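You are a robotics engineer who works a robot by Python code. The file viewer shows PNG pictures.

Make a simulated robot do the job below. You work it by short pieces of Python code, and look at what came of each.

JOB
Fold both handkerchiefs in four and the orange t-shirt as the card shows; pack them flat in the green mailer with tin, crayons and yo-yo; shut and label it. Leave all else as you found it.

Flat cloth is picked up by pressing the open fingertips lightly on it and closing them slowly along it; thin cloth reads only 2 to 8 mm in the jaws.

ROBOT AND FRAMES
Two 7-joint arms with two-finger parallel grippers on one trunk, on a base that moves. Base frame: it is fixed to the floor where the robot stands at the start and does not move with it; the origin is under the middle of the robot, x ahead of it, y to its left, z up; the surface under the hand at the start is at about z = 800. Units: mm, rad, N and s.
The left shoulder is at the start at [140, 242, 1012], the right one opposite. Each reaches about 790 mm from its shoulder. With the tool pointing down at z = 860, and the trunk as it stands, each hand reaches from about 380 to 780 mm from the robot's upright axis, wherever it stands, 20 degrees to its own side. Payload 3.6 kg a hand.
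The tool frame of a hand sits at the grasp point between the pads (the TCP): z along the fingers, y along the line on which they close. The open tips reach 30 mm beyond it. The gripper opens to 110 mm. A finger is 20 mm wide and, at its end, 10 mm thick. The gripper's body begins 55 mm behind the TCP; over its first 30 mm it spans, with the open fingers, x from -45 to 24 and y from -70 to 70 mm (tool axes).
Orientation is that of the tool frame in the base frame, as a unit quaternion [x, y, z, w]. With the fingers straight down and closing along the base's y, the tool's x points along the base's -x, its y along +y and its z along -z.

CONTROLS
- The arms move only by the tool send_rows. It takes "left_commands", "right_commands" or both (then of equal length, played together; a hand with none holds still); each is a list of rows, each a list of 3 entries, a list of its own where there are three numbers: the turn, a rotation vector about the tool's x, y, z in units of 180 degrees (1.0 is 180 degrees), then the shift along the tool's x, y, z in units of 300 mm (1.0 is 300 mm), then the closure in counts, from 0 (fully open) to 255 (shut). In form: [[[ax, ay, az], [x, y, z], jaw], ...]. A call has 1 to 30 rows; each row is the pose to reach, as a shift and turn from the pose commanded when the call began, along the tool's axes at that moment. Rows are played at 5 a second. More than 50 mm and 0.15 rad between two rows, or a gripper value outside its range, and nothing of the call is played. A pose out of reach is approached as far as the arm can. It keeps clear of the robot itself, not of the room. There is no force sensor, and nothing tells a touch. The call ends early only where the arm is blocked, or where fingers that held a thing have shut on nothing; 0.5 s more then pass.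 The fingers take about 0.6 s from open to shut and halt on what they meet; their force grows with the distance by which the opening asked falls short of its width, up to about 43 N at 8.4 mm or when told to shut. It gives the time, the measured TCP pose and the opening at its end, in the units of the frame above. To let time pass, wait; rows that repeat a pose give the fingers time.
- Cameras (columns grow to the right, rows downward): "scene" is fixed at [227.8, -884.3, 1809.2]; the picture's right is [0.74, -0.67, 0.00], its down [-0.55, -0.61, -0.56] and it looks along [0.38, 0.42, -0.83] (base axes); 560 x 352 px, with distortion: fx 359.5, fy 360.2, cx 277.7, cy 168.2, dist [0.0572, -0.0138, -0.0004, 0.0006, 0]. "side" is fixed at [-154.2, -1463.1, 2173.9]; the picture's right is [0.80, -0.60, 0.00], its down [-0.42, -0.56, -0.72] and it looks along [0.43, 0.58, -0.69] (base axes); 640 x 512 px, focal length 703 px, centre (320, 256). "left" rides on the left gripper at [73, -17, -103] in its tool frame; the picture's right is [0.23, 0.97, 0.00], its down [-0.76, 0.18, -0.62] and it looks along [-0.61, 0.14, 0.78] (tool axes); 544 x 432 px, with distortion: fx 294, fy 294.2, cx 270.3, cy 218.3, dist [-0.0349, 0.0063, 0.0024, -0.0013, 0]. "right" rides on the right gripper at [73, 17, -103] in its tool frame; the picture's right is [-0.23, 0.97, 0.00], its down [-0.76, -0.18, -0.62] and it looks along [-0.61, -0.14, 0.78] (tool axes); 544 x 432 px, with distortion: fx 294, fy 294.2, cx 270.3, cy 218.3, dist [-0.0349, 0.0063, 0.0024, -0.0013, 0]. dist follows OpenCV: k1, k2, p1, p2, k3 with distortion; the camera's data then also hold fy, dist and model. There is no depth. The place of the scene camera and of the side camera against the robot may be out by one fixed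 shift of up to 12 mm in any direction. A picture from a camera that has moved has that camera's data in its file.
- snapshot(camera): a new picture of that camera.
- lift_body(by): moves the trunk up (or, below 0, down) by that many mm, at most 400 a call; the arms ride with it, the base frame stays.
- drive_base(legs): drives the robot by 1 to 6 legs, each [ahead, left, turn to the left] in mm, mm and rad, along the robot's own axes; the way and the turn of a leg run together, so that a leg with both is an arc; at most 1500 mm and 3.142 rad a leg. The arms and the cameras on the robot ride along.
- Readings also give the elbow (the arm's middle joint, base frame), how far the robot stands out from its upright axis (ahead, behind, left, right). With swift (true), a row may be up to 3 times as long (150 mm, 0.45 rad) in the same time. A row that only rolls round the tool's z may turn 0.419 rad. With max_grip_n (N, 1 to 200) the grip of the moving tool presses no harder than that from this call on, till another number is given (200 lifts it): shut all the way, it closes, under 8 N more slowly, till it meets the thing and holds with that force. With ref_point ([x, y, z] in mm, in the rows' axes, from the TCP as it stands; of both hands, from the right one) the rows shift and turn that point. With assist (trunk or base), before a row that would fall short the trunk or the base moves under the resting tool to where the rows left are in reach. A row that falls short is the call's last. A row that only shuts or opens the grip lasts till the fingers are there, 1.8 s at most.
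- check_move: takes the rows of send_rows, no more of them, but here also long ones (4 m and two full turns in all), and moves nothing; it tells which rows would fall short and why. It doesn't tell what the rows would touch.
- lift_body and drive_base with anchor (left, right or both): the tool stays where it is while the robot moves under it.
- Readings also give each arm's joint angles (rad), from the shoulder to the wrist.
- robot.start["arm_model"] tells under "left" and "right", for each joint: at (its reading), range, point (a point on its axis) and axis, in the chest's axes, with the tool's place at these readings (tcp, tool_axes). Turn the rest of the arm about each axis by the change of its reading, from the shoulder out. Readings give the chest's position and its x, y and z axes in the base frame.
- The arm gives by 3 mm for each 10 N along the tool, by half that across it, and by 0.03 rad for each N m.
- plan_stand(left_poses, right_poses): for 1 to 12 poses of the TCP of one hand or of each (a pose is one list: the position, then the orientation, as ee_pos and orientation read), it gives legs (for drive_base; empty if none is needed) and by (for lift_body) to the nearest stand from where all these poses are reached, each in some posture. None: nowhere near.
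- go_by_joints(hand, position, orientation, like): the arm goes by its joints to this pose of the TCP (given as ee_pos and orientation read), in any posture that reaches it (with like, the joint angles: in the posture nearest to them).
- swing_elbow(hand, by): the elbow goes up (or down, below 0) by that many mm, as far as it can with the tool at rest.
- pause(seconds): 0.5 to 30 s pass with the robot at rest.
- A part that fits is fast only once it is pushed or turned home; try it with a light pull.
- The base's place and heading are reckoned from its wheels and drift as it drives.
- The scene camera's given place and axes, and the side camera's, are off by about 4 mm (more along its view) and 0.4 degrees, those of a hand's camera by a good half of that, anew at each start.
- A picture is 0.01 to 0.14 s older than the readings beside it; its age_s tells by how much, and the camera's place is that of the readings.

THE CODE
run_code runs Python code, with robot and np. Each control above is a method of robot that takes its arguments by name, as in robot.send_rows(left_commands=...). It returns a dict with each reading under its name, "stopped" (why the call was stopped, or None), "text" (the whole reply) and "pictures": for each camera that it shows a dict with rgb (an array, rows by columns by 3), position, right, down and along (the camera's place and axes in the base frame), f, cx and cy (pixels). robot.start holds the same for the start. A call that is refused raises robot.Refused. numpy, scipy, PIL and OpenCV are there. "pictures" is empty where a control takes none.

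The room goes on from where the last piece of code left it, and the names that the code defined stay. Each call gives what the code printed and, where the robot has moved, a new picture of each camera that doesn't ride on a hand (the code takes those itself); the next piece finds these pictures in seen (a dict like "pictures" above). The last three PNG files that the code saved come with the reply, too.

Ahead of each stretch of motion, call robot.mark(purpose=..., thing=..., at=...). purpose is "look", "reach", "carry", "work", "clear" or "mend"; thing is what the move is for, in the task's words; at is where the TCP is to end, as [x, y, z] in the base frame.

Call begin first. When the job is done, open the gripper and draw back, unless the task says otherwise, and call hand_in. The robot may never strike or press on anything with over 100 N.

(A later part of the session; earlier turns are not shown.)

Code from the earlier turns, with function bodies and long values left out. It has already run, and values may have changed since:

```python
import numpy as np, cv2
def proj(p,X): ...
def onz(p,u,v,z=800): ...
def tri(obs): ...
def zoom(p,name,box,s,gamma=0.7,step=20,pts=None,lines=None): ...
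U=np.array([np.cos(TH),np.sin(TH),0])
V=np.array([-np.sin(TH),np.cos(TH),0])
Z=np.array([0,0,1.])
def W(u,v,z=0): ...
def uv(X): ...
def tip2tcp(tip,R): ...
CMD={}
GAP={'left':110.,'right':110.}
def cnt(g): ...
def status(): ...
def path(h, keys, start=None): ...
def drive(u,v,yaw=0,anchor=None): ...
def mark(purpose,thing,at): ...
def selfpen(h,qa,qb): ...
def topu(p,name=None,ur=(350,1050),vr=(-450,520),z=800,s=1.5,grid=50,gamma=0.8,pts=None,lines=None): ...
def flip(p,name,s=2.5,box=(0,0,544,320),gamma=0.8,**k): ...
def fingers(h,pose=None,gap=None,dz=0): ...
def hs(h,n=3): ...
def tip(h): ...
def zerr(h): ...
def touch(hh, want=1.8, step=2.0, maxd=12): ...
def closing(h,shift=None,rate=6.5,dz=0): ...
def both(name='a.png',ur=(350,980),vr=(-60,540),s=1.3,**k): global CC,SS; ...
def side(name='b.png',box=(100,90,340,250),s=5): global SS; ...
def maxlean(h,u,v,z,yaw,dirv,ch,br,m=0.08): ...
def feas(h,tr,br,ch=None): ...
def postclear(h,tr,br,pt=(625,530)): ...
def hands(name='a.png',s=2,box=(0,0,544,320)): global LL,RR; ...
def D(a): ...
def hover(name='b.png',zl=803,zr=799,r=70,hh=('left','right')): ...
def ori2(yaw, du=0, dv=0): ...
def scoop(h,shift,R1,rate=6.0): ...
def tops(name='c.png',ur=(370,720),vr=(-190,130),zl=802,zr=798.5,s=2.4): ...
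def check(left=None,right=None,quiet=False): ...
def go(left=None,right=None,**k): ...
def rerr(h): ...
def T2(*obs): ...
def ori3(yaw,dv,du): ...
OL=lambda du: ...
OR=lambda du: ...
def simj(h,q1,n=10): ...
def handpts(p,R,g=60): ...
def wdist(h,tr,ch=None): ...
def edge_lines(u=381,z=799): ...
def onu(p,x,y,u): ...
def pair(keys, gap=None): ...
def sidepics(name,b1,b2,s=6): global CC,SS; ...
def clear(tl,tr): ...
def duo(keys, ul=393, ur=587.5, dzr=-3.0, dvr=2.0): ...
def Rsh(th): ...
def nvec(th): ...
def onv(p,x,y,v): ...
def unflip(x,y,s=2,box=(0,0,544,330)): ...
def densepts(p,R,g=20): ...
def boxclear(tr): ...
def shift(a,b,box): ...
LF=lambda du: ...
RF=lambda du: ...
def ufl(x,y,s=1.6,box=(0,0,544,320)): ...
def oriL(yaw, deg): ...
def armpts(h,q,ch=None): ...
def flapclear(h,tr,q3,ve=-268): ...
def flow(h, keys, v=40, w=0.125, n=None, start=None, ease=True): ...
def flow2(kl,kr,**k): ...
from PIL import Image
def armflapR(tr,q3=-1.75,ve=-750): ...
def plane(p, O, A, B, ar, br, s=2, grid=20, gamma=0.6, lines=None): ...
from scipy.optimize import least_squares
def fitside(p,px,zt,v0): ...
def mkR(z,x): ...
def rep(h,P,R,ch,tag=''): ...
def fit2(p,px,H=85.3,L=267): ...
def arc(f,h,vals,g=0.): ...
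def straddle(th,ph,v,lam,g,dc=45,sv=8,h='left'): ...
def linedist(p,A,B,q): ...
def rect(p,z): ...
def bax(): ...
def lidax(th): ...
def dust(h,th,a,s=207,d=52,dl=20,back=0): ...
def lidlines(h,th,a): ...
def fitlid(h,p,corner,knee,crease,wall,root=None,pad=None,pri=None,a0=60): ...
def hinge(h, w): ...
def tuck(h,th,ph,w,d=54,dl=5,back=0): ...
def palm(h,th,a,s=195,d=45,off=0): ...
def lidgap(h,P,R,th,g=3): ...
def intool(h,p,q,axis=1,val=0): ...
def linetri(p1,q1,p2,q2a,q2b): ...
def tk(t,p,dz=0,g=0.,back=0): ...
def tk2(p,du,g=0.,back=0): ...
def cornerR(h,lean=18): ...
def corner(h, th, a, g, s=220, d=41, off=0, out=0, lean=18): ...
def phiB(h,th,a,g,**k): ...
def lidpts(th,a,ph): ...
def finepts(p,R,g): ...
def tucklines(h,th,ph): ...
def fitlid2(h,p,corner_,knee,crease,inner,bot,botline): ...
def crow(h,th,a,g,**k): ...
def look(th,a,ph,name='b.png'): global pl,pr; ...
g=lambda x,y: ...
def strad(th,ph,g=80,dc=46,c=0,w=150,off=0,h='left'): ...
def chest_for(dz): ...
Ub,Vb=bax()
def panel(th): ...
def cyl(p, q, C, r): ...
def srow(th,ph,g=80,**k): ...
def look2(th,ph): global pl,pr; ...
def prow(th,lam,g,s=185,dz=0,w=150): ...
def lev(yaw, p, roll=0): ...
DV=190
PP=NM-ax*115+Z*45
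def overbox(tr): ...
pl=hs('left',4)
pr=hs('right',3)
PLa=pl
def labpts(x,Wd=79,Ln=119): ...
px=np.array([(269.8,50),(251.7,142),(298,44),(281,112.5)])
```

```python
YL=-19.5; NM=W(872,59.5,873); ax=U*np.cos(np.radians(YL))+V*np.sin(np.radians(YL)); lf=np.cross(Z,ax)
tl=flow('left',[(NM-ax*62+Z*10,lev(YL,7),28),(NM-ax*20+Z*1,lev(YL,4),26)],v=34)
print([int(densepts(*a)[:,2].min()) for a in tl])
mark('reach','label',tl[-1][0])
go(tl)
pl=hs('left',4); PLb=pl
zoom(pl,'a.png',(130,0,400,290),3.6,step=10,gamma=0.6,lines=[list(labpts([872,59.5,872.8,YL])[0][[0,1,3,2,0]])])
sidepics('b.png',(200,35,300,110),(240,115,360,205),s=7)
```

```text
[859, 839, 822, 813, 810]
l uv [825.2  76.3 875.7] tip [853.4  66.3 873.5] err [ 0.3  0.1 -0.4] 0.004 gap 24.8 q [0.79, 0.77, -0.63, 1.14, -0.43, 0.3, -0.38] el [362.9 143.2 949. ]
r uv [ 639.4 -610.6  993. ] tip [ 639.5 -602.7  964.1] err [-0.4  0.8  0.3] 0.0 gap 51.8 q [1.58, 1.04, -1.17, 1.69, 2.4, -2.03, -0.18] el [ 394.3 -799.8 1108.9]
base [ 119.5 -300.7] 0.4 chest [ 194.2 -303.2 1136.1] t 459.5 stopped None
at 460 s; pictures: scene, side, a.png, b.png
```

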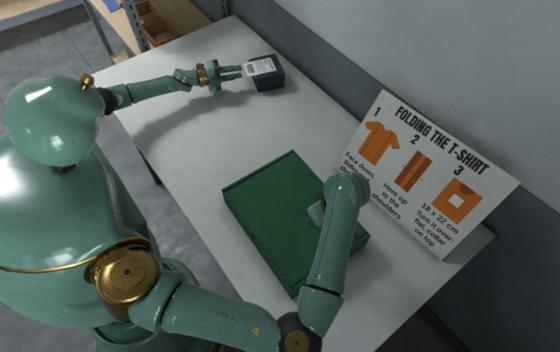

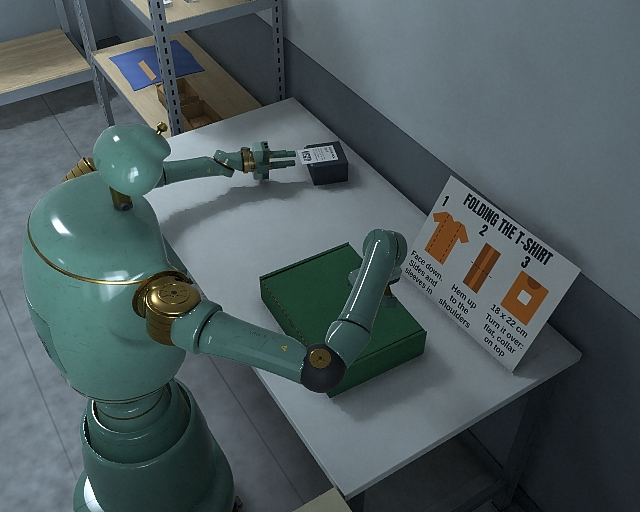

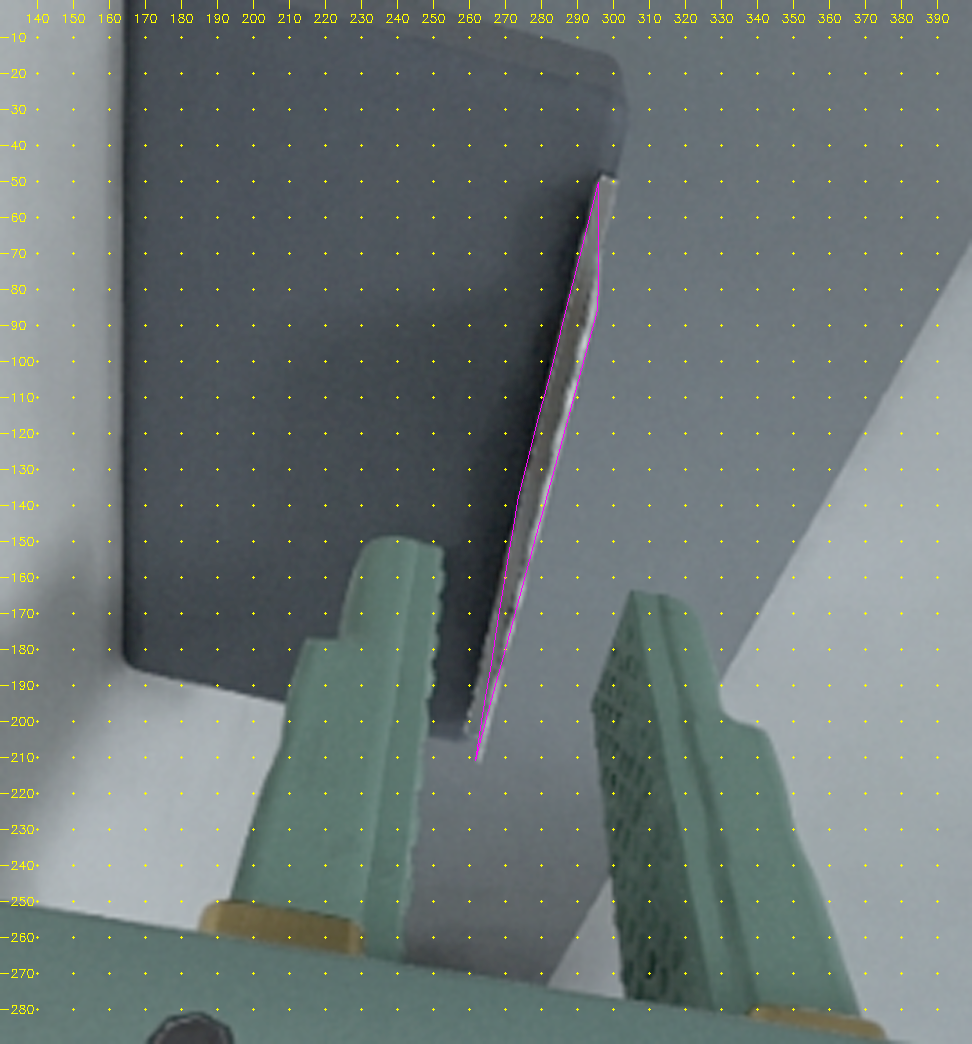

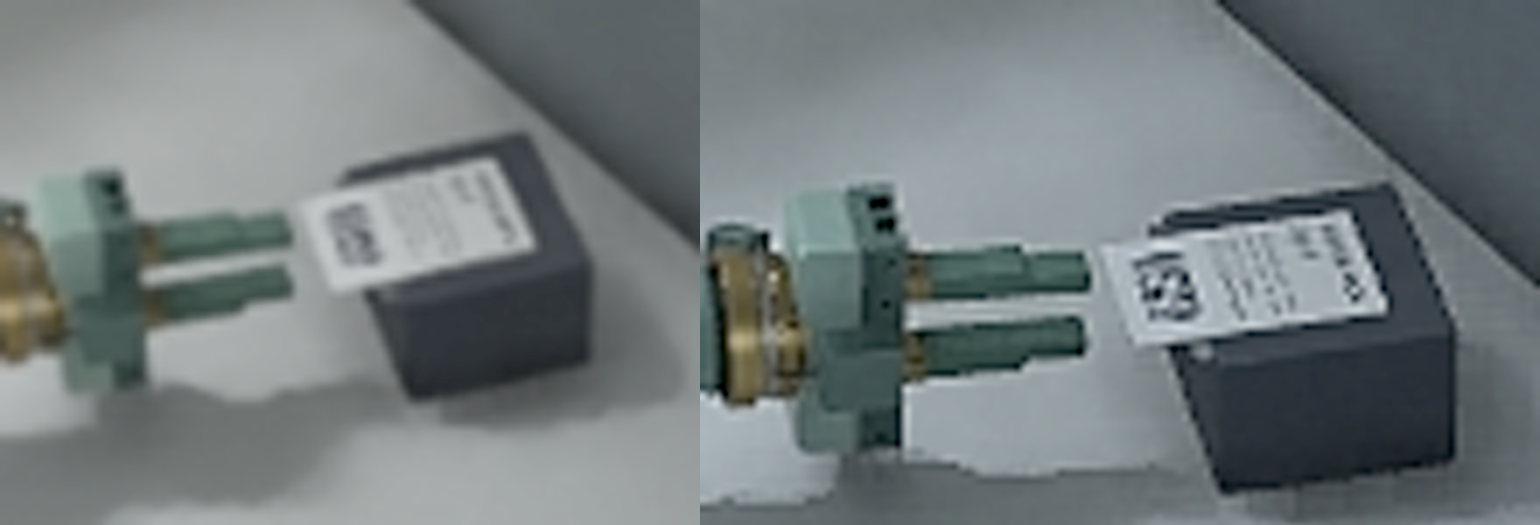

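```python
for k,a,b in (('bar L',(279.5,32.5),(299,48.5)),('bar R',(256,144),(260,204)),('NL',(269.8,50),(295,83)),('NR',(251.7,142),(263,211)),('base R',(194,128),(164.5,184))):
    X,e=tri([(PLa,*a),(PLb,*b)]); print(k,np.round([(X-NM)@ax,(X-NM)@lf,X[2]],1),np.round(e,1))
```

```text
bar L [ 24.4  52.  870.8] [0.6 0.6]
bar R [ 22.3 -49.7 872.2] [0.6 0.6]
NL [ -1.4  40.4 871.9] [0.6 0.6]
NR [ -1.9 -38.2 873.5] [0.2 0.2]
base R [ 32.6 -59.3 798.9] [0.6 0.6]
at 460 s; pictures: none, as the robot has not moved
```

```python
NM=NM-ax*1.6+lf*1-Z*0.3
tl=flow('left',[(NM+ax*17.5,lev(YL,3),16)],v=20)
mark('reach','label',tl[-1][0])
go(tl,quiet=True)
go(left=path('left',[(None,None,0,1)]),max_grip_n=25)
pl=hs('left',3)
zoom(pl,'a.png',(130,0,400,290),3.6,step=10,gamma=0.6)
sidepics('b.png',(200,35,300,110),(240,115,360,205),s=7)
```

```text
l uv [859.   65.  875.8] tip [887.3  55.1 874.3] err [-0.1 -0.1  1.5] 0.009 gap 0.0 q [0.91, 0.65, -0.64, 0.94, -0.47, 0.38, -0.45] el [397.8 113.  949.9]
r uv [ 639.4 -610.9  992.9] tip [ 639.4 -603.   964. ] err [-0.4  0.5  0.2] 0.0 gap 51.8 q [1.58, 1.04, -1.17, 1.69, 2.4, -2.03, -0.18] el [ 394.3 -799.8 1108.9]
base [ 119.5 -300.7] 0.4 chest [ 194.  -303.4 1136.2] t 461.7 stopped None
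at 462 s; pictures: scene, side, a.png, b.png
```

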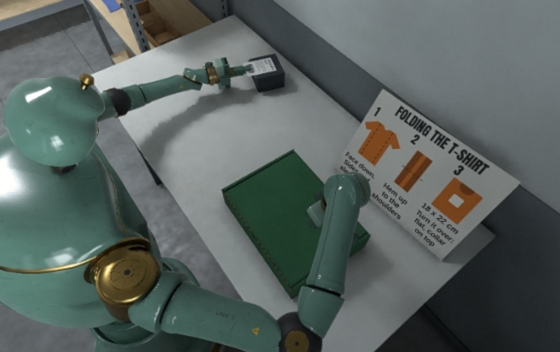

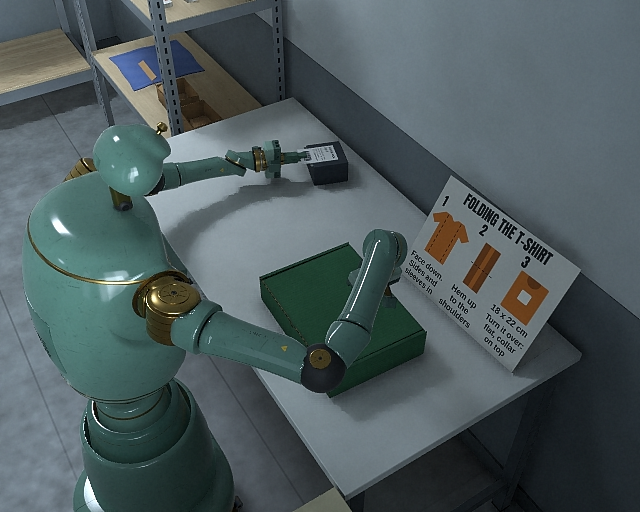

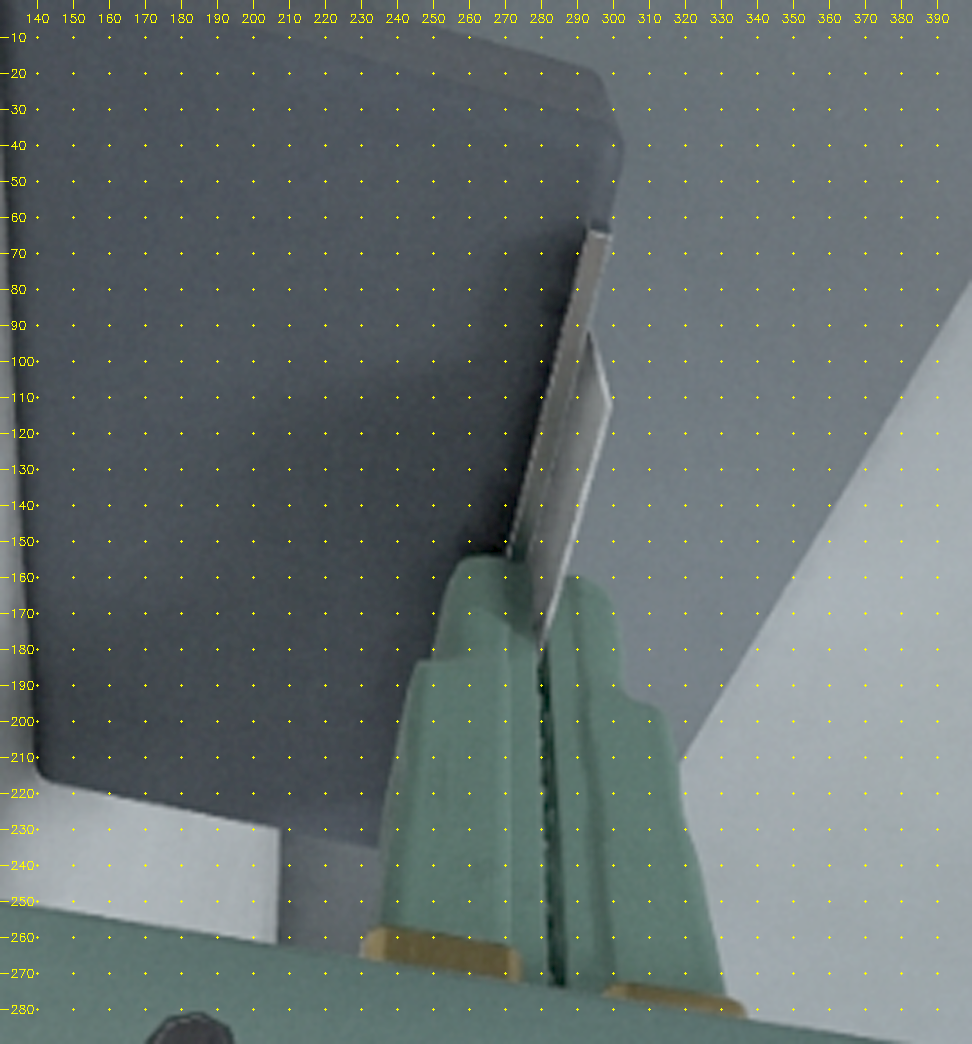

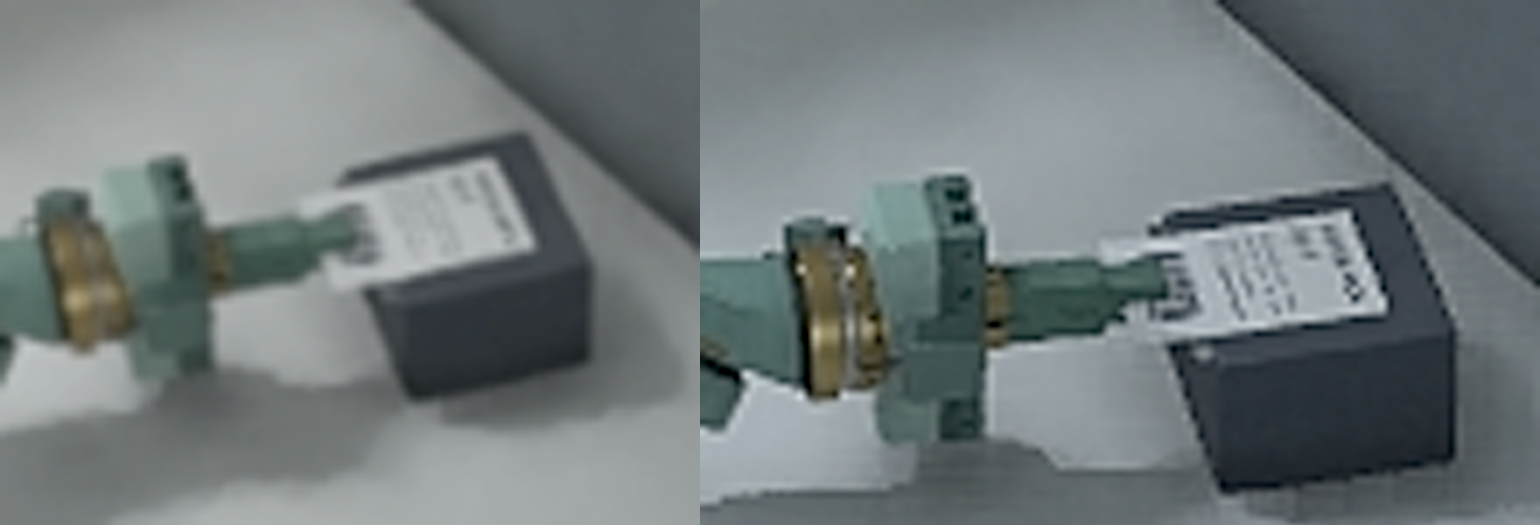

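```python
P0=tip('left')
tl=path('left',[(P0-ax*5+Z*4,None,None,1),(P0-ax*14+Z*9,None,None,1),(P0-ax*26+Z*14,None,None,1)])
mark('carry','label',tl[-1][0])
go(tl)
pl=hs('left',3)
zoom(pl,'a.png',(130,0,400,290),3.6,step=10,gamma=0.6)
sidepics('b.png',(200,35,300,110),(240,115,360,205),s=7)
```

```text
l uv [834.5  74.8 887.8] tip [862.7  65.  886.3] err [-0.1  1.  -0.5] 0.007 gap 0.0 q [0.82, 0.75, -0.63, 1.13, -0.44, 0.29, -0.37] el [370.4 139.8 951.9]
r uv [ 639.5 -610.7  992.9] tip [ 639.5 -602.7  964. ] err [-0.4  0.7  0.2] 0.002 gap 51.8 q [1.58, 1.04, -1.17, 1.69, 2.4, -2.03, -0.18] el [ 394.3 -799.8 1108.9]
base [ 119.5 -300.7] 0.4 chest [ 194.2 -303.2 1136.1] t 462.7 stopped None
at 463 s; pictures: scene, side, a.png, b.png
```

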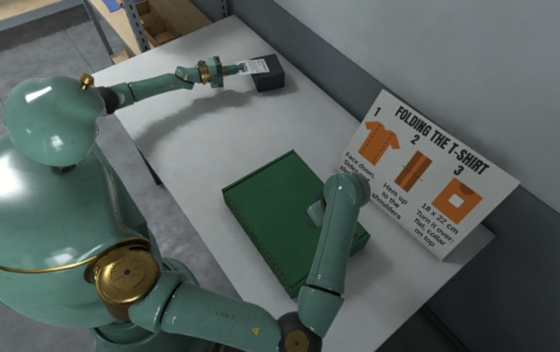

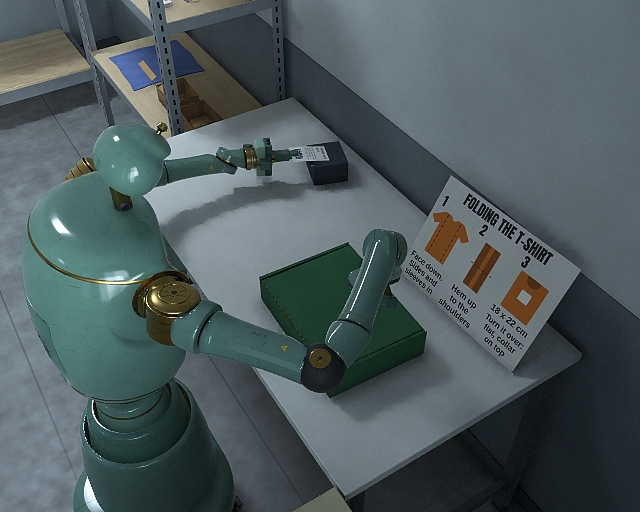

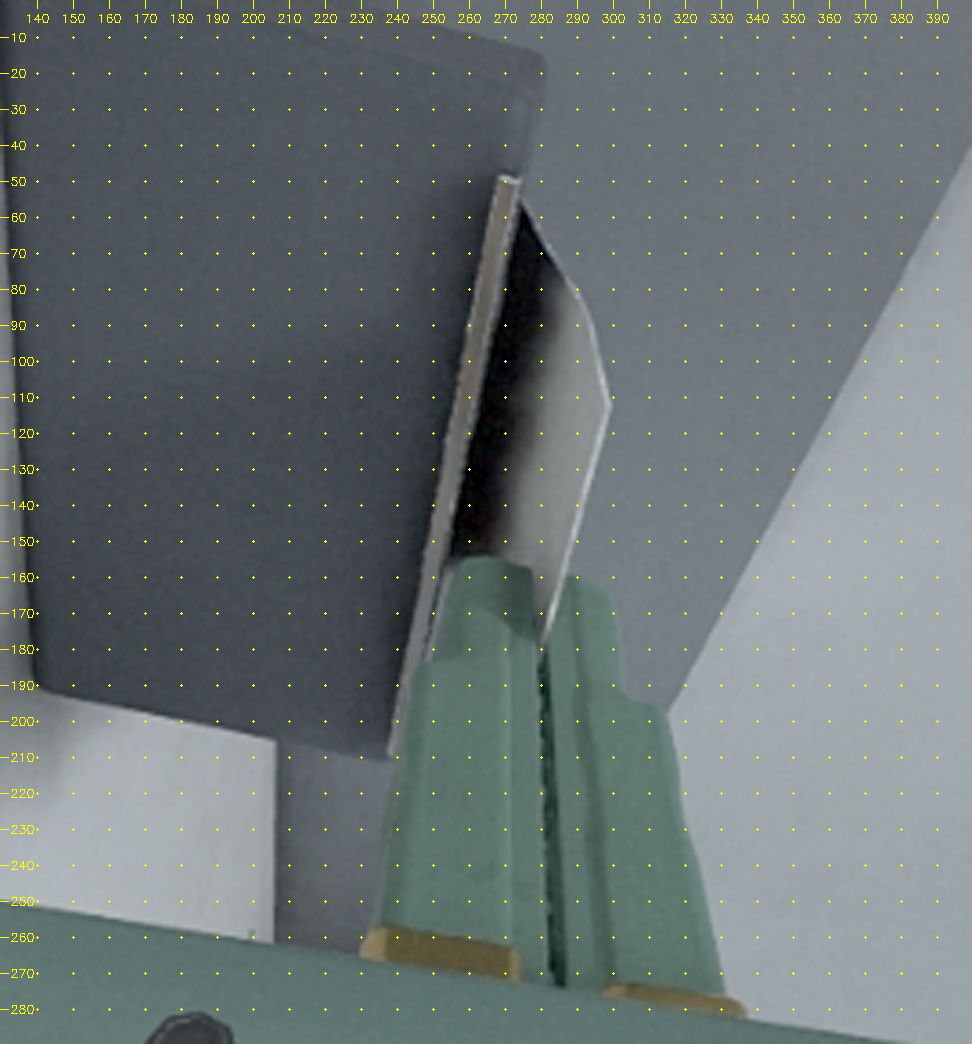

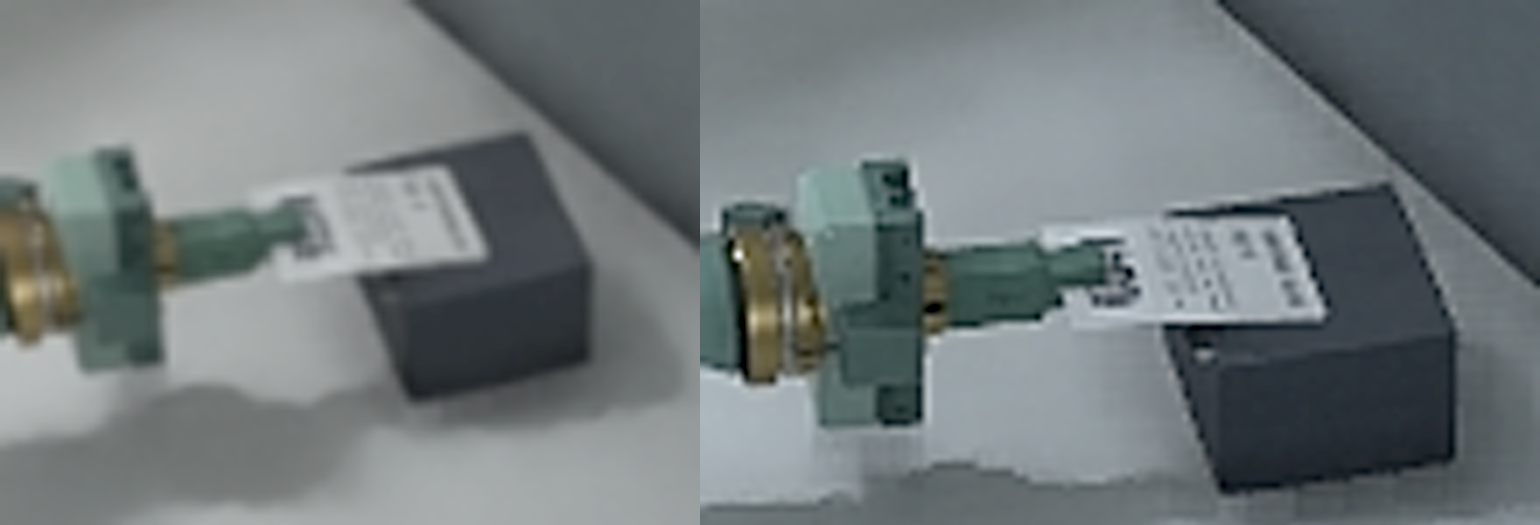

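```python
pr=hs('right',3)
topu(pr,'a.png',ur=(460,820),vr=(-720,-300),z=877,s=2.4,grid=20,gamma=0.6)
kl=[(P0-ax*75+Z*60,lev(YL,0),None),(W(775,20,985),lev(-35,0),None),(W(700,-220,1005),lev(-68,3),None),(W(648,-440,1000),lev(-93,8),None)]
tl=flow('left',kl,v=40,w=0.12)
t2=flow('left',[(W(645,-490,925),lev(-93,28),None)],start=tl[-1])
print(len(tl),check(tl+t2),min(clear(tl+t2,[(CMD['right'][0],CMD['right'][1],50)]*40)))
```

```text
17 True 104
at 463 s; pictures: scene, side, a.png
```

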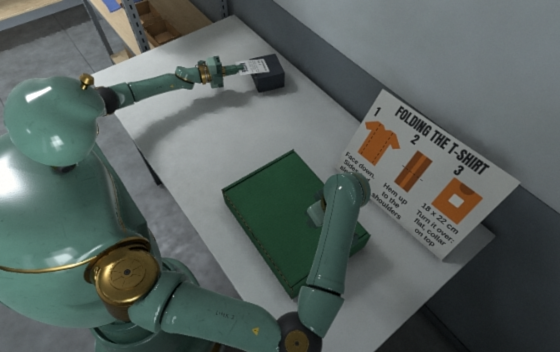

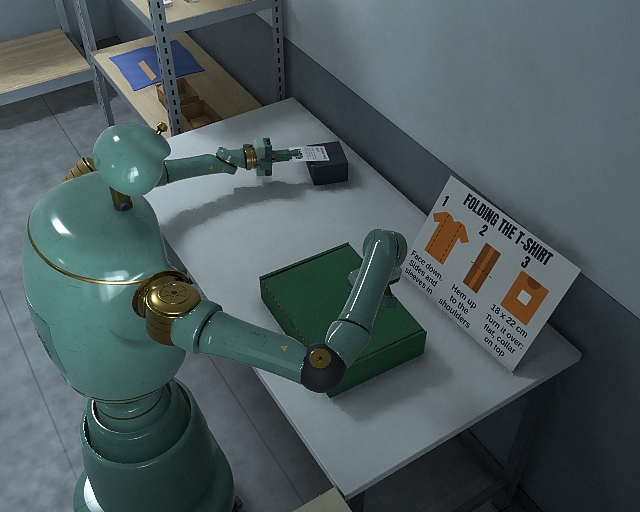

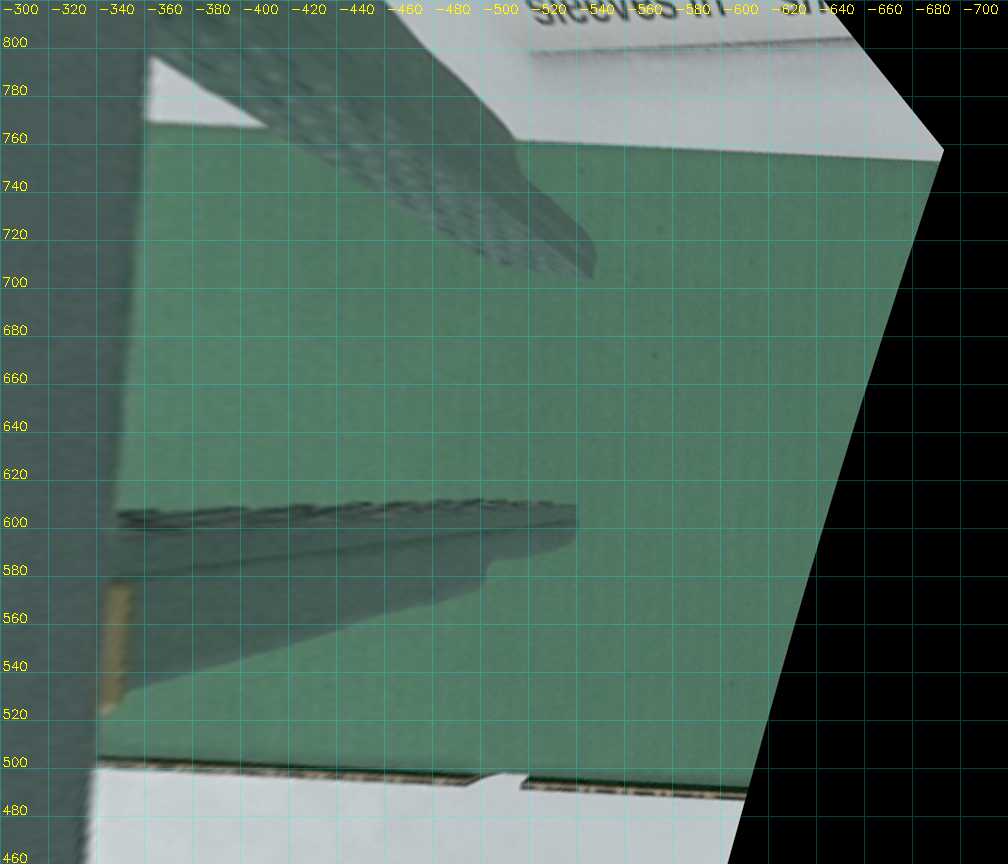

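```python
kl=[(P0-ax*75+Z*60,lev(YL,0),None),(W(775,20,985),lev(-35,0),None),(W(695,-220,1005),lev(-68,3),None),(W(637,-440,995),lev(-92.8,8),None)]
tl=flow('left',kl,v=40,w=0.12)
mark('carry','label',tl[-1][0])
go(tl)
pl=hs('left',3); pr=hs('right',3)
Image.fromarray((255*(np.hstack([pl['rgb'],pr['rgb']])/255.)**0.7).astype(np.uint8)).resize((1632,648)).save('h.png')
sidepics('a.png',(195,40,415,320),(235,130,455,410),s=3.8)
```

```text
l uv [ 640.  -410.1  998.9] tip [ 638.5 -439.8  994.7] err [ 1.5  0.2 -0.3] 0.002 gap 0.0 q [1.42, 0.37, -1.42, 1.51, -0.77, 0.6, 0.1] el [ 496.7   24.3 1034.9]
r uv [ 639.6 -610.7  992.9] tip [ 639.6 -602.8  964. ] err [-0.3  0.7  0.2] 0.0 gap 51.8 q [1.58, 1.04, -1.17, 1.69, 2.4, -2.03, -0.18] el [ 394.3 -799.8 1108.9]
base [ 119.5 -300.7] 0.4 chest [ 194.1 -303.3 1136.5] t 466.5 stopped None
at 466 s; pictures: scene, side, h.png, a.png
```

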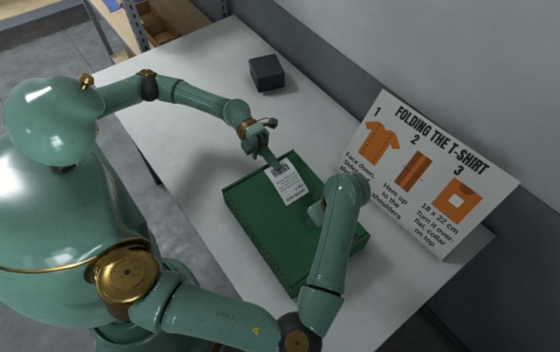

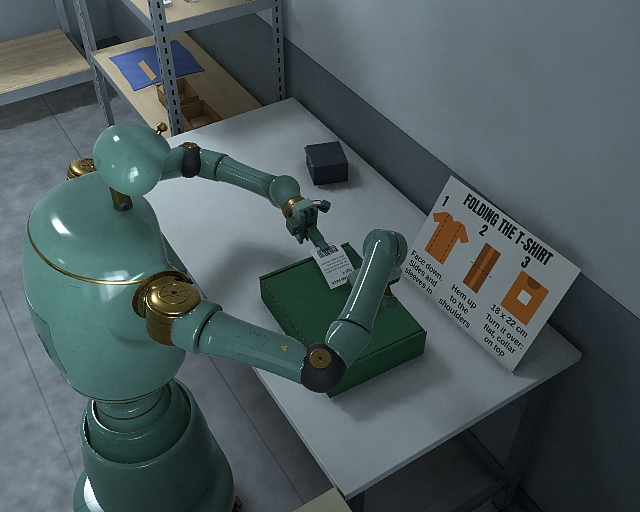

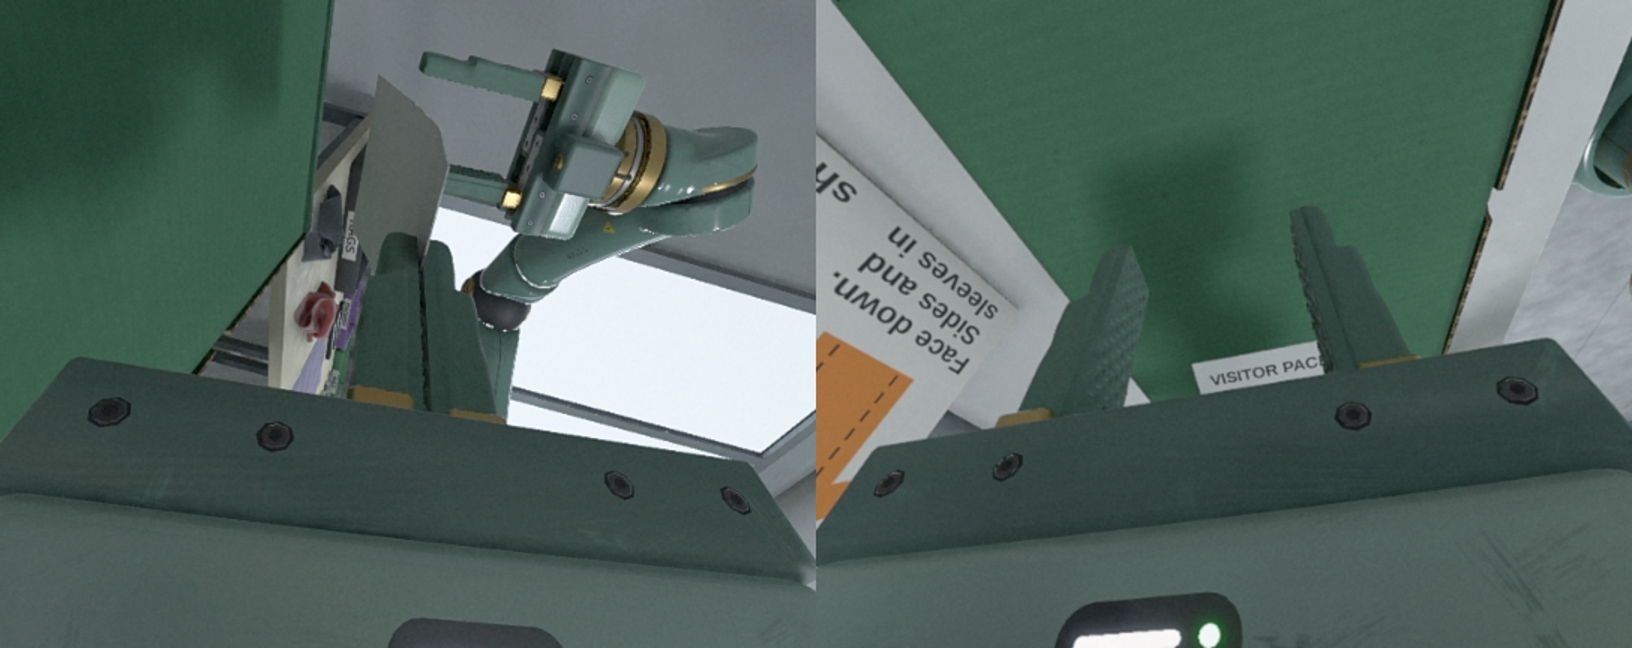

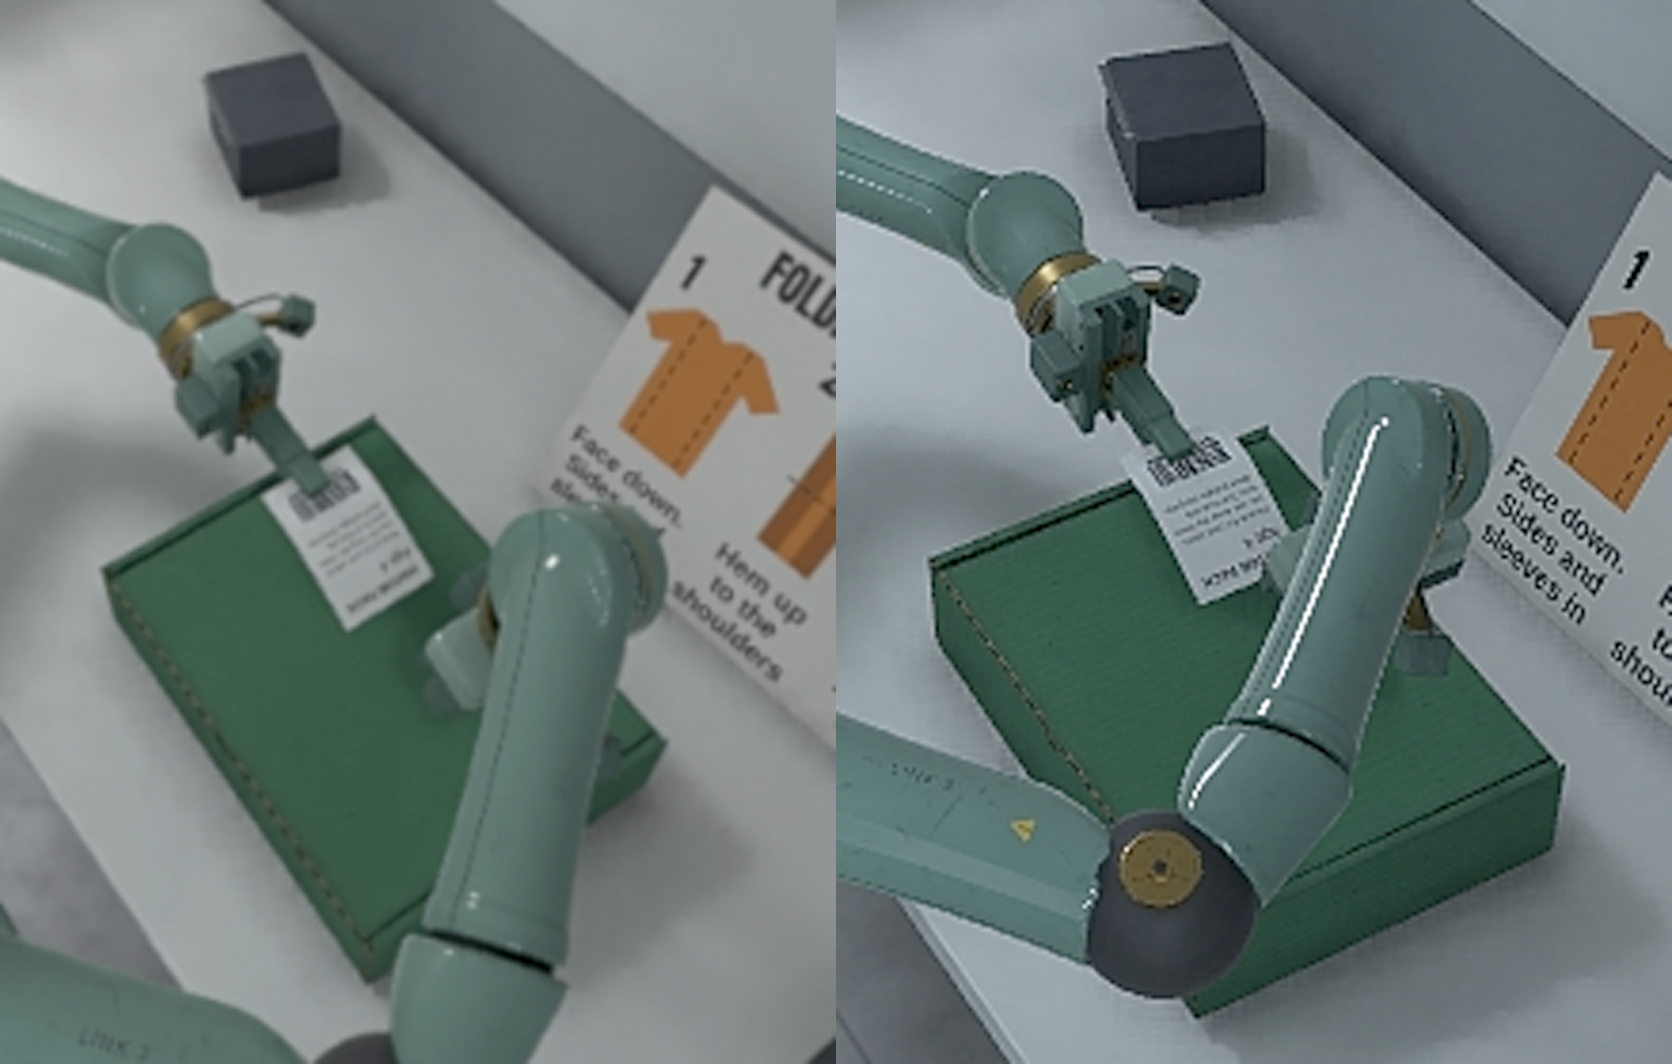

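```python
zoom(pl,'a.png',(220,30,320,200),6,step=10,gamma=0.7)
print([intool('left',pl,q,0,39.5) for q in ((252.5,49),(272,66),(292.5,86),(298.5,112))])
print('lid L frame', [uv(onz(pl,*q,883)).round().tolist() for q in ((221,5),(207,150),(160,210))])
```

```text
[array([ 39.5, -24. , 117.5]), array([ 39.5, -11. ,  78.9]), array([39.5, -1.1, 45.1]), array([39.5, -1.1,  8.2])]
lid L frame [[672.0, -714.0, 883.0], [478.0, -715.0, 883.0], [489.0, -546.0, 883.0]]
at 466 s; pictures: a.png
```

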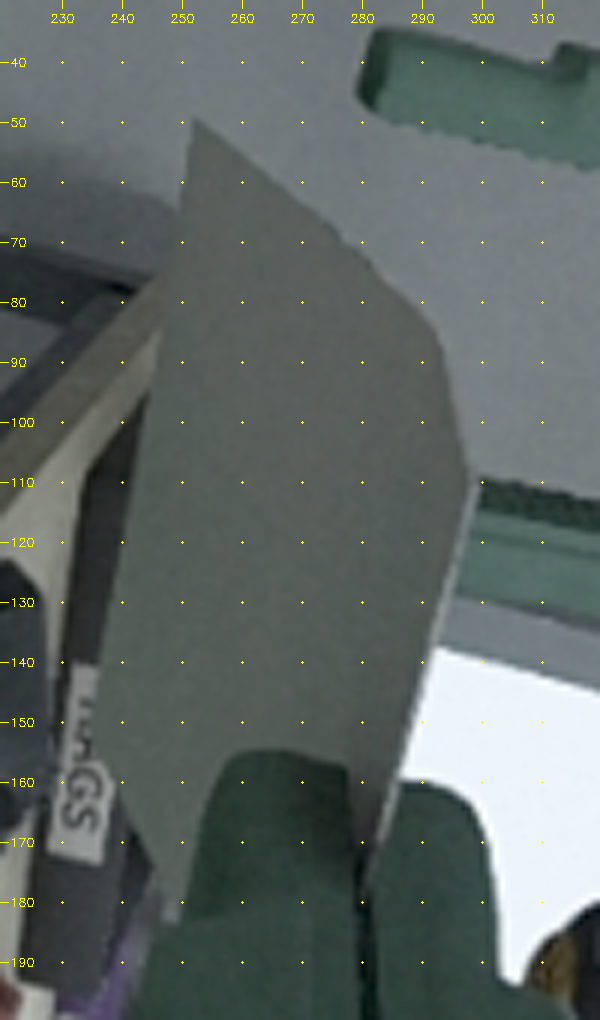

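```python
E=W(630,-571,883); fl=-Vb
def lrow(reach,h,p,g=0.):
    R=lev(-92.8,p); return (tip2tcp(E-fl*reach+Z*h,R),R,g)
a=lrow(82.3,62,15)
tl=flow('left',[(a[0]+30*a[1].as_matrix()[:,2],a[1],None)],v=30)+[lrow(82.3,48,17),lrow(87,39,21),lrow(90.5,30,25),lrow(92.2,21,29.5),lrow(92.8,15.5,33)]
RPs=ori3(87.2,-12,0); QR=lambda d,h: W(624.5,-571.5,876)-fl*d+Z*h
tr=flow('right',[(QR(-20,70),None,44),(QR(17,22),RPs,38)],n=len(tl))
print(len(tl),clear(tl,tr),[round(float(densepts(a[0],a[1],1)[:,2].min())) for a in tl])
mark('carry','label',tl[-1][0])
go(tl,tr)
pl=hs('left',3); pr=hs('right',3)
Image.fromarray((255*(np.hstack([pl['rgb'],pr['rgb']])/255.)**0.7).astype(np.uint8)).resize((1632,648)).save('h.png')
L=[uv(np.array(l)) for l in fingers('right',(CMD['right'][0],CMD['right'][1])) if len(l)==5]
topu(pr,'b.png',ur=(550,710),vr=(-600,-430),z=877,s=4,grid=10,lines=L,gamma=0.7)
sidepics('a.png',(195,90,415,320),(235,170,455,410),s=4)
```

```text
9 [140, 122, 96, 84, 76, 74, 69, 64, 60] [931, 918, 904, 899, 889, 887, 885, 885, 886]
l uv [ 637.4 -453.6  914.3] tip [ 636.1 -478.7  897.9] err [ 1.4 -0.4 -0.5] 0.002 gap 0.0 q [1.69, 0.14, -1.84, 1.36, -0.9, 0.53, 0.45] el [ 523.   -44.6 1100.8]
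r uv [ 624.6 -560.1  927.7] tip [ 624.5 -553.9  898.3] err [-0.8  0.7  0.4] 0.003 gap 40.3 q [1.45, 0.97, -1.21, 1.82, 2.17, -1.88, -0.1] el [ 406.  -786.7 1080. ]
base [ 119.5 -300.7] 0.4 chest [ 194.1 -303.5 1136.5] t 468.8 stopped None
at 469 s; pictures: scene, side, h.png, b.png, a.png
```

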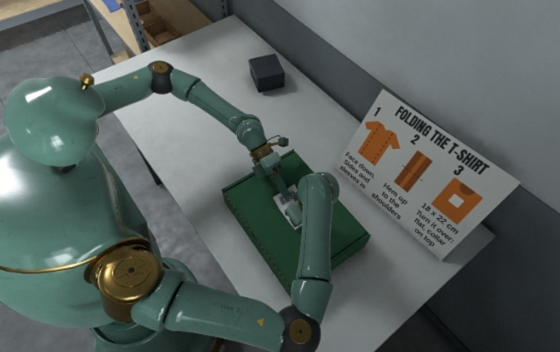

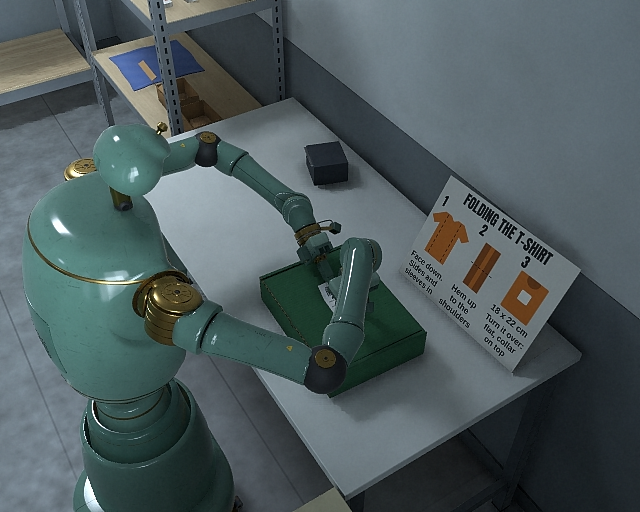

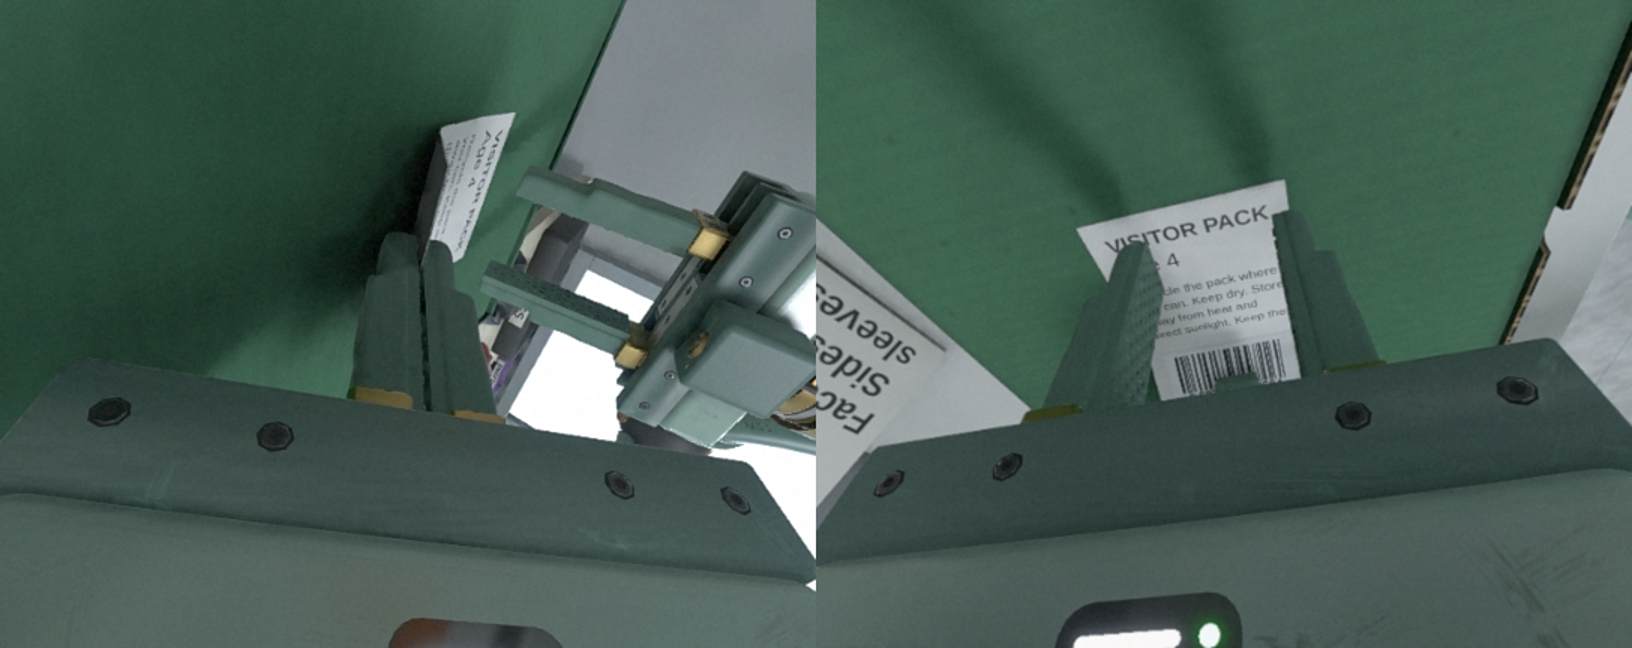

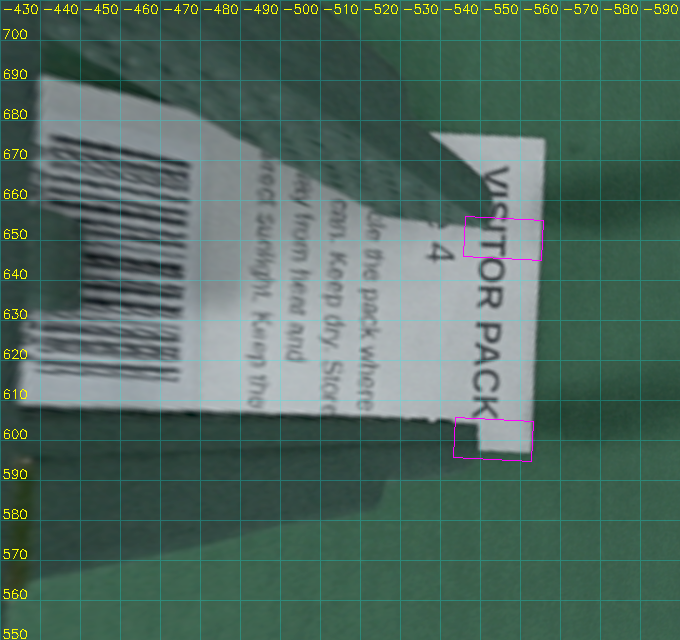

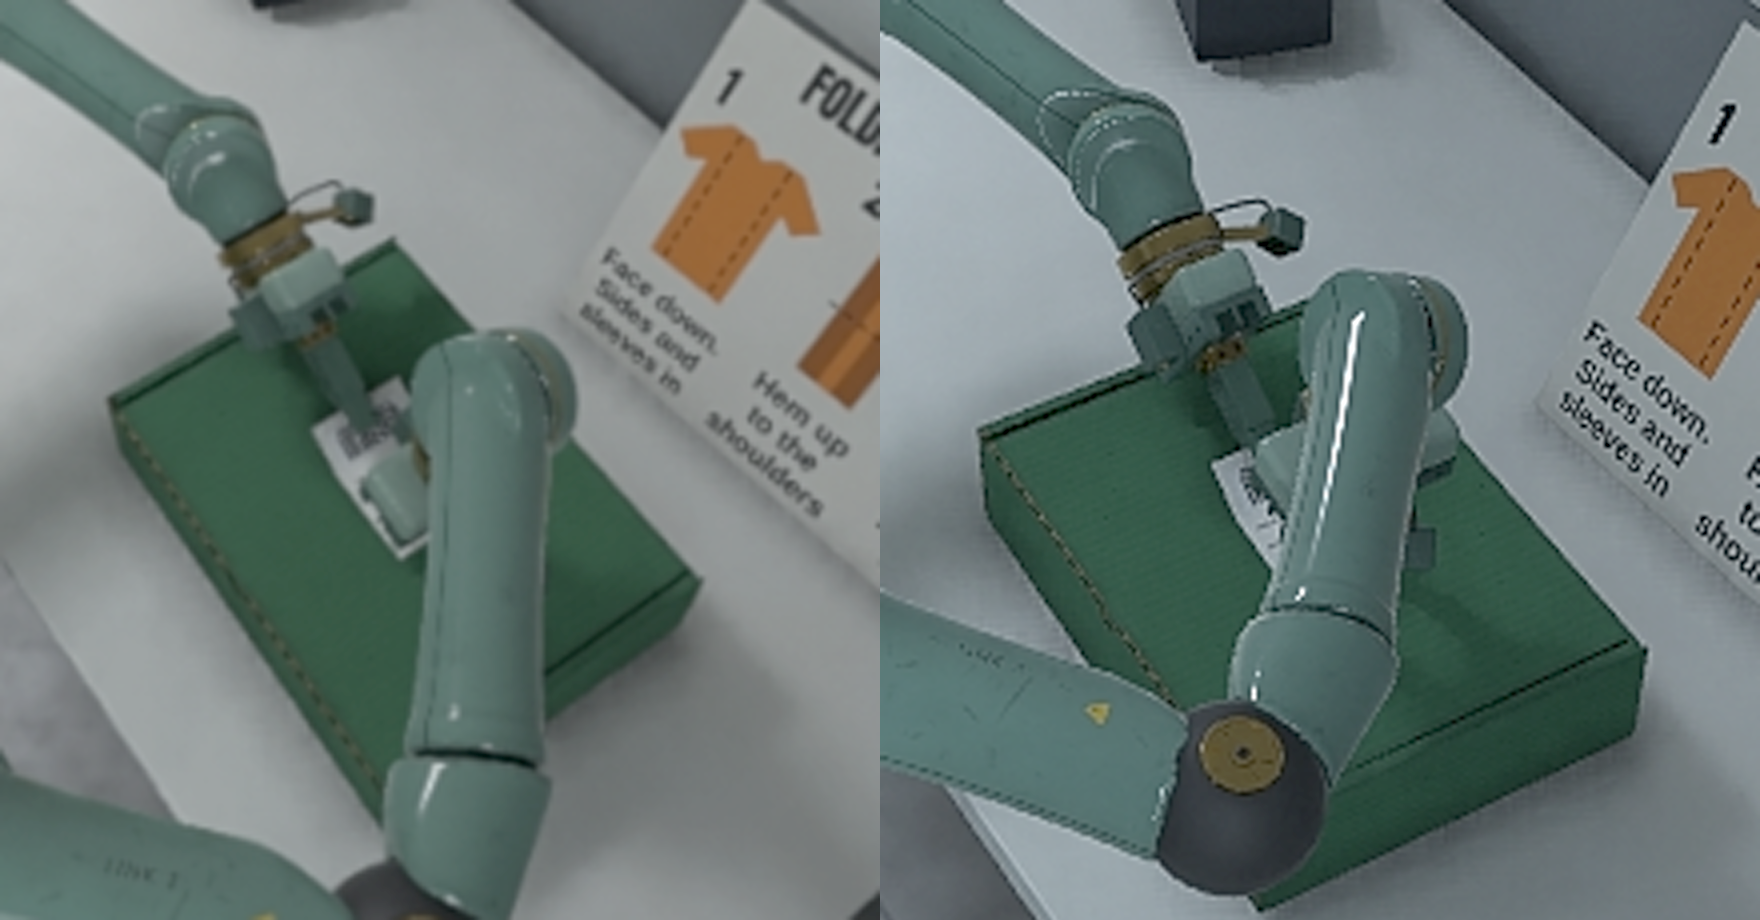

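```python
status()
print(GAP)
```

```text
l uv [ 637.4 -453.6  914.3] tip [ 636.1 -478.7  897.9] err [ 1.4 -0.4 -0.5] 0.002 gap 0.0 q [1.69, 0.14, -1.84, 1.36, -0.9, 0.53, 0.45] el [ 523.   -44.6 1100.8]
r uv [ 624.6 -560.1  927.7] tip [ 624.5 -553.9  898.3] err [-0.8  0.7  0.4] 0.003 gap 40.3 q [1.45, 0.97, -1.21, 1.82, 2.17, -1.88, -0.1] el [ 406.  -786.7 1080. ]
base [ 119.5 -300.7] 0.4 chest [ 194.1 -303.5 1136.5] t 468.8 stopped None
{'left': 0.0, 'right': np.float64(38.0)}
at 469 s; pictures: none, as the robot has not moved
```

```python
pr=hs('right'); pl=hs('left')
Image.fromarray(pr['rgb']).resize((1088,864)).save('a.png')
Image.fromarray(pl['rgb']).resize((1088,864)).save('b.png')
topu(pr,'c.png',ur=(540,720),vr=(-640,-400),z=878,s=4,grid=20)
```

```text
at 469 s; pictures: a.png, b.png, c.png
```

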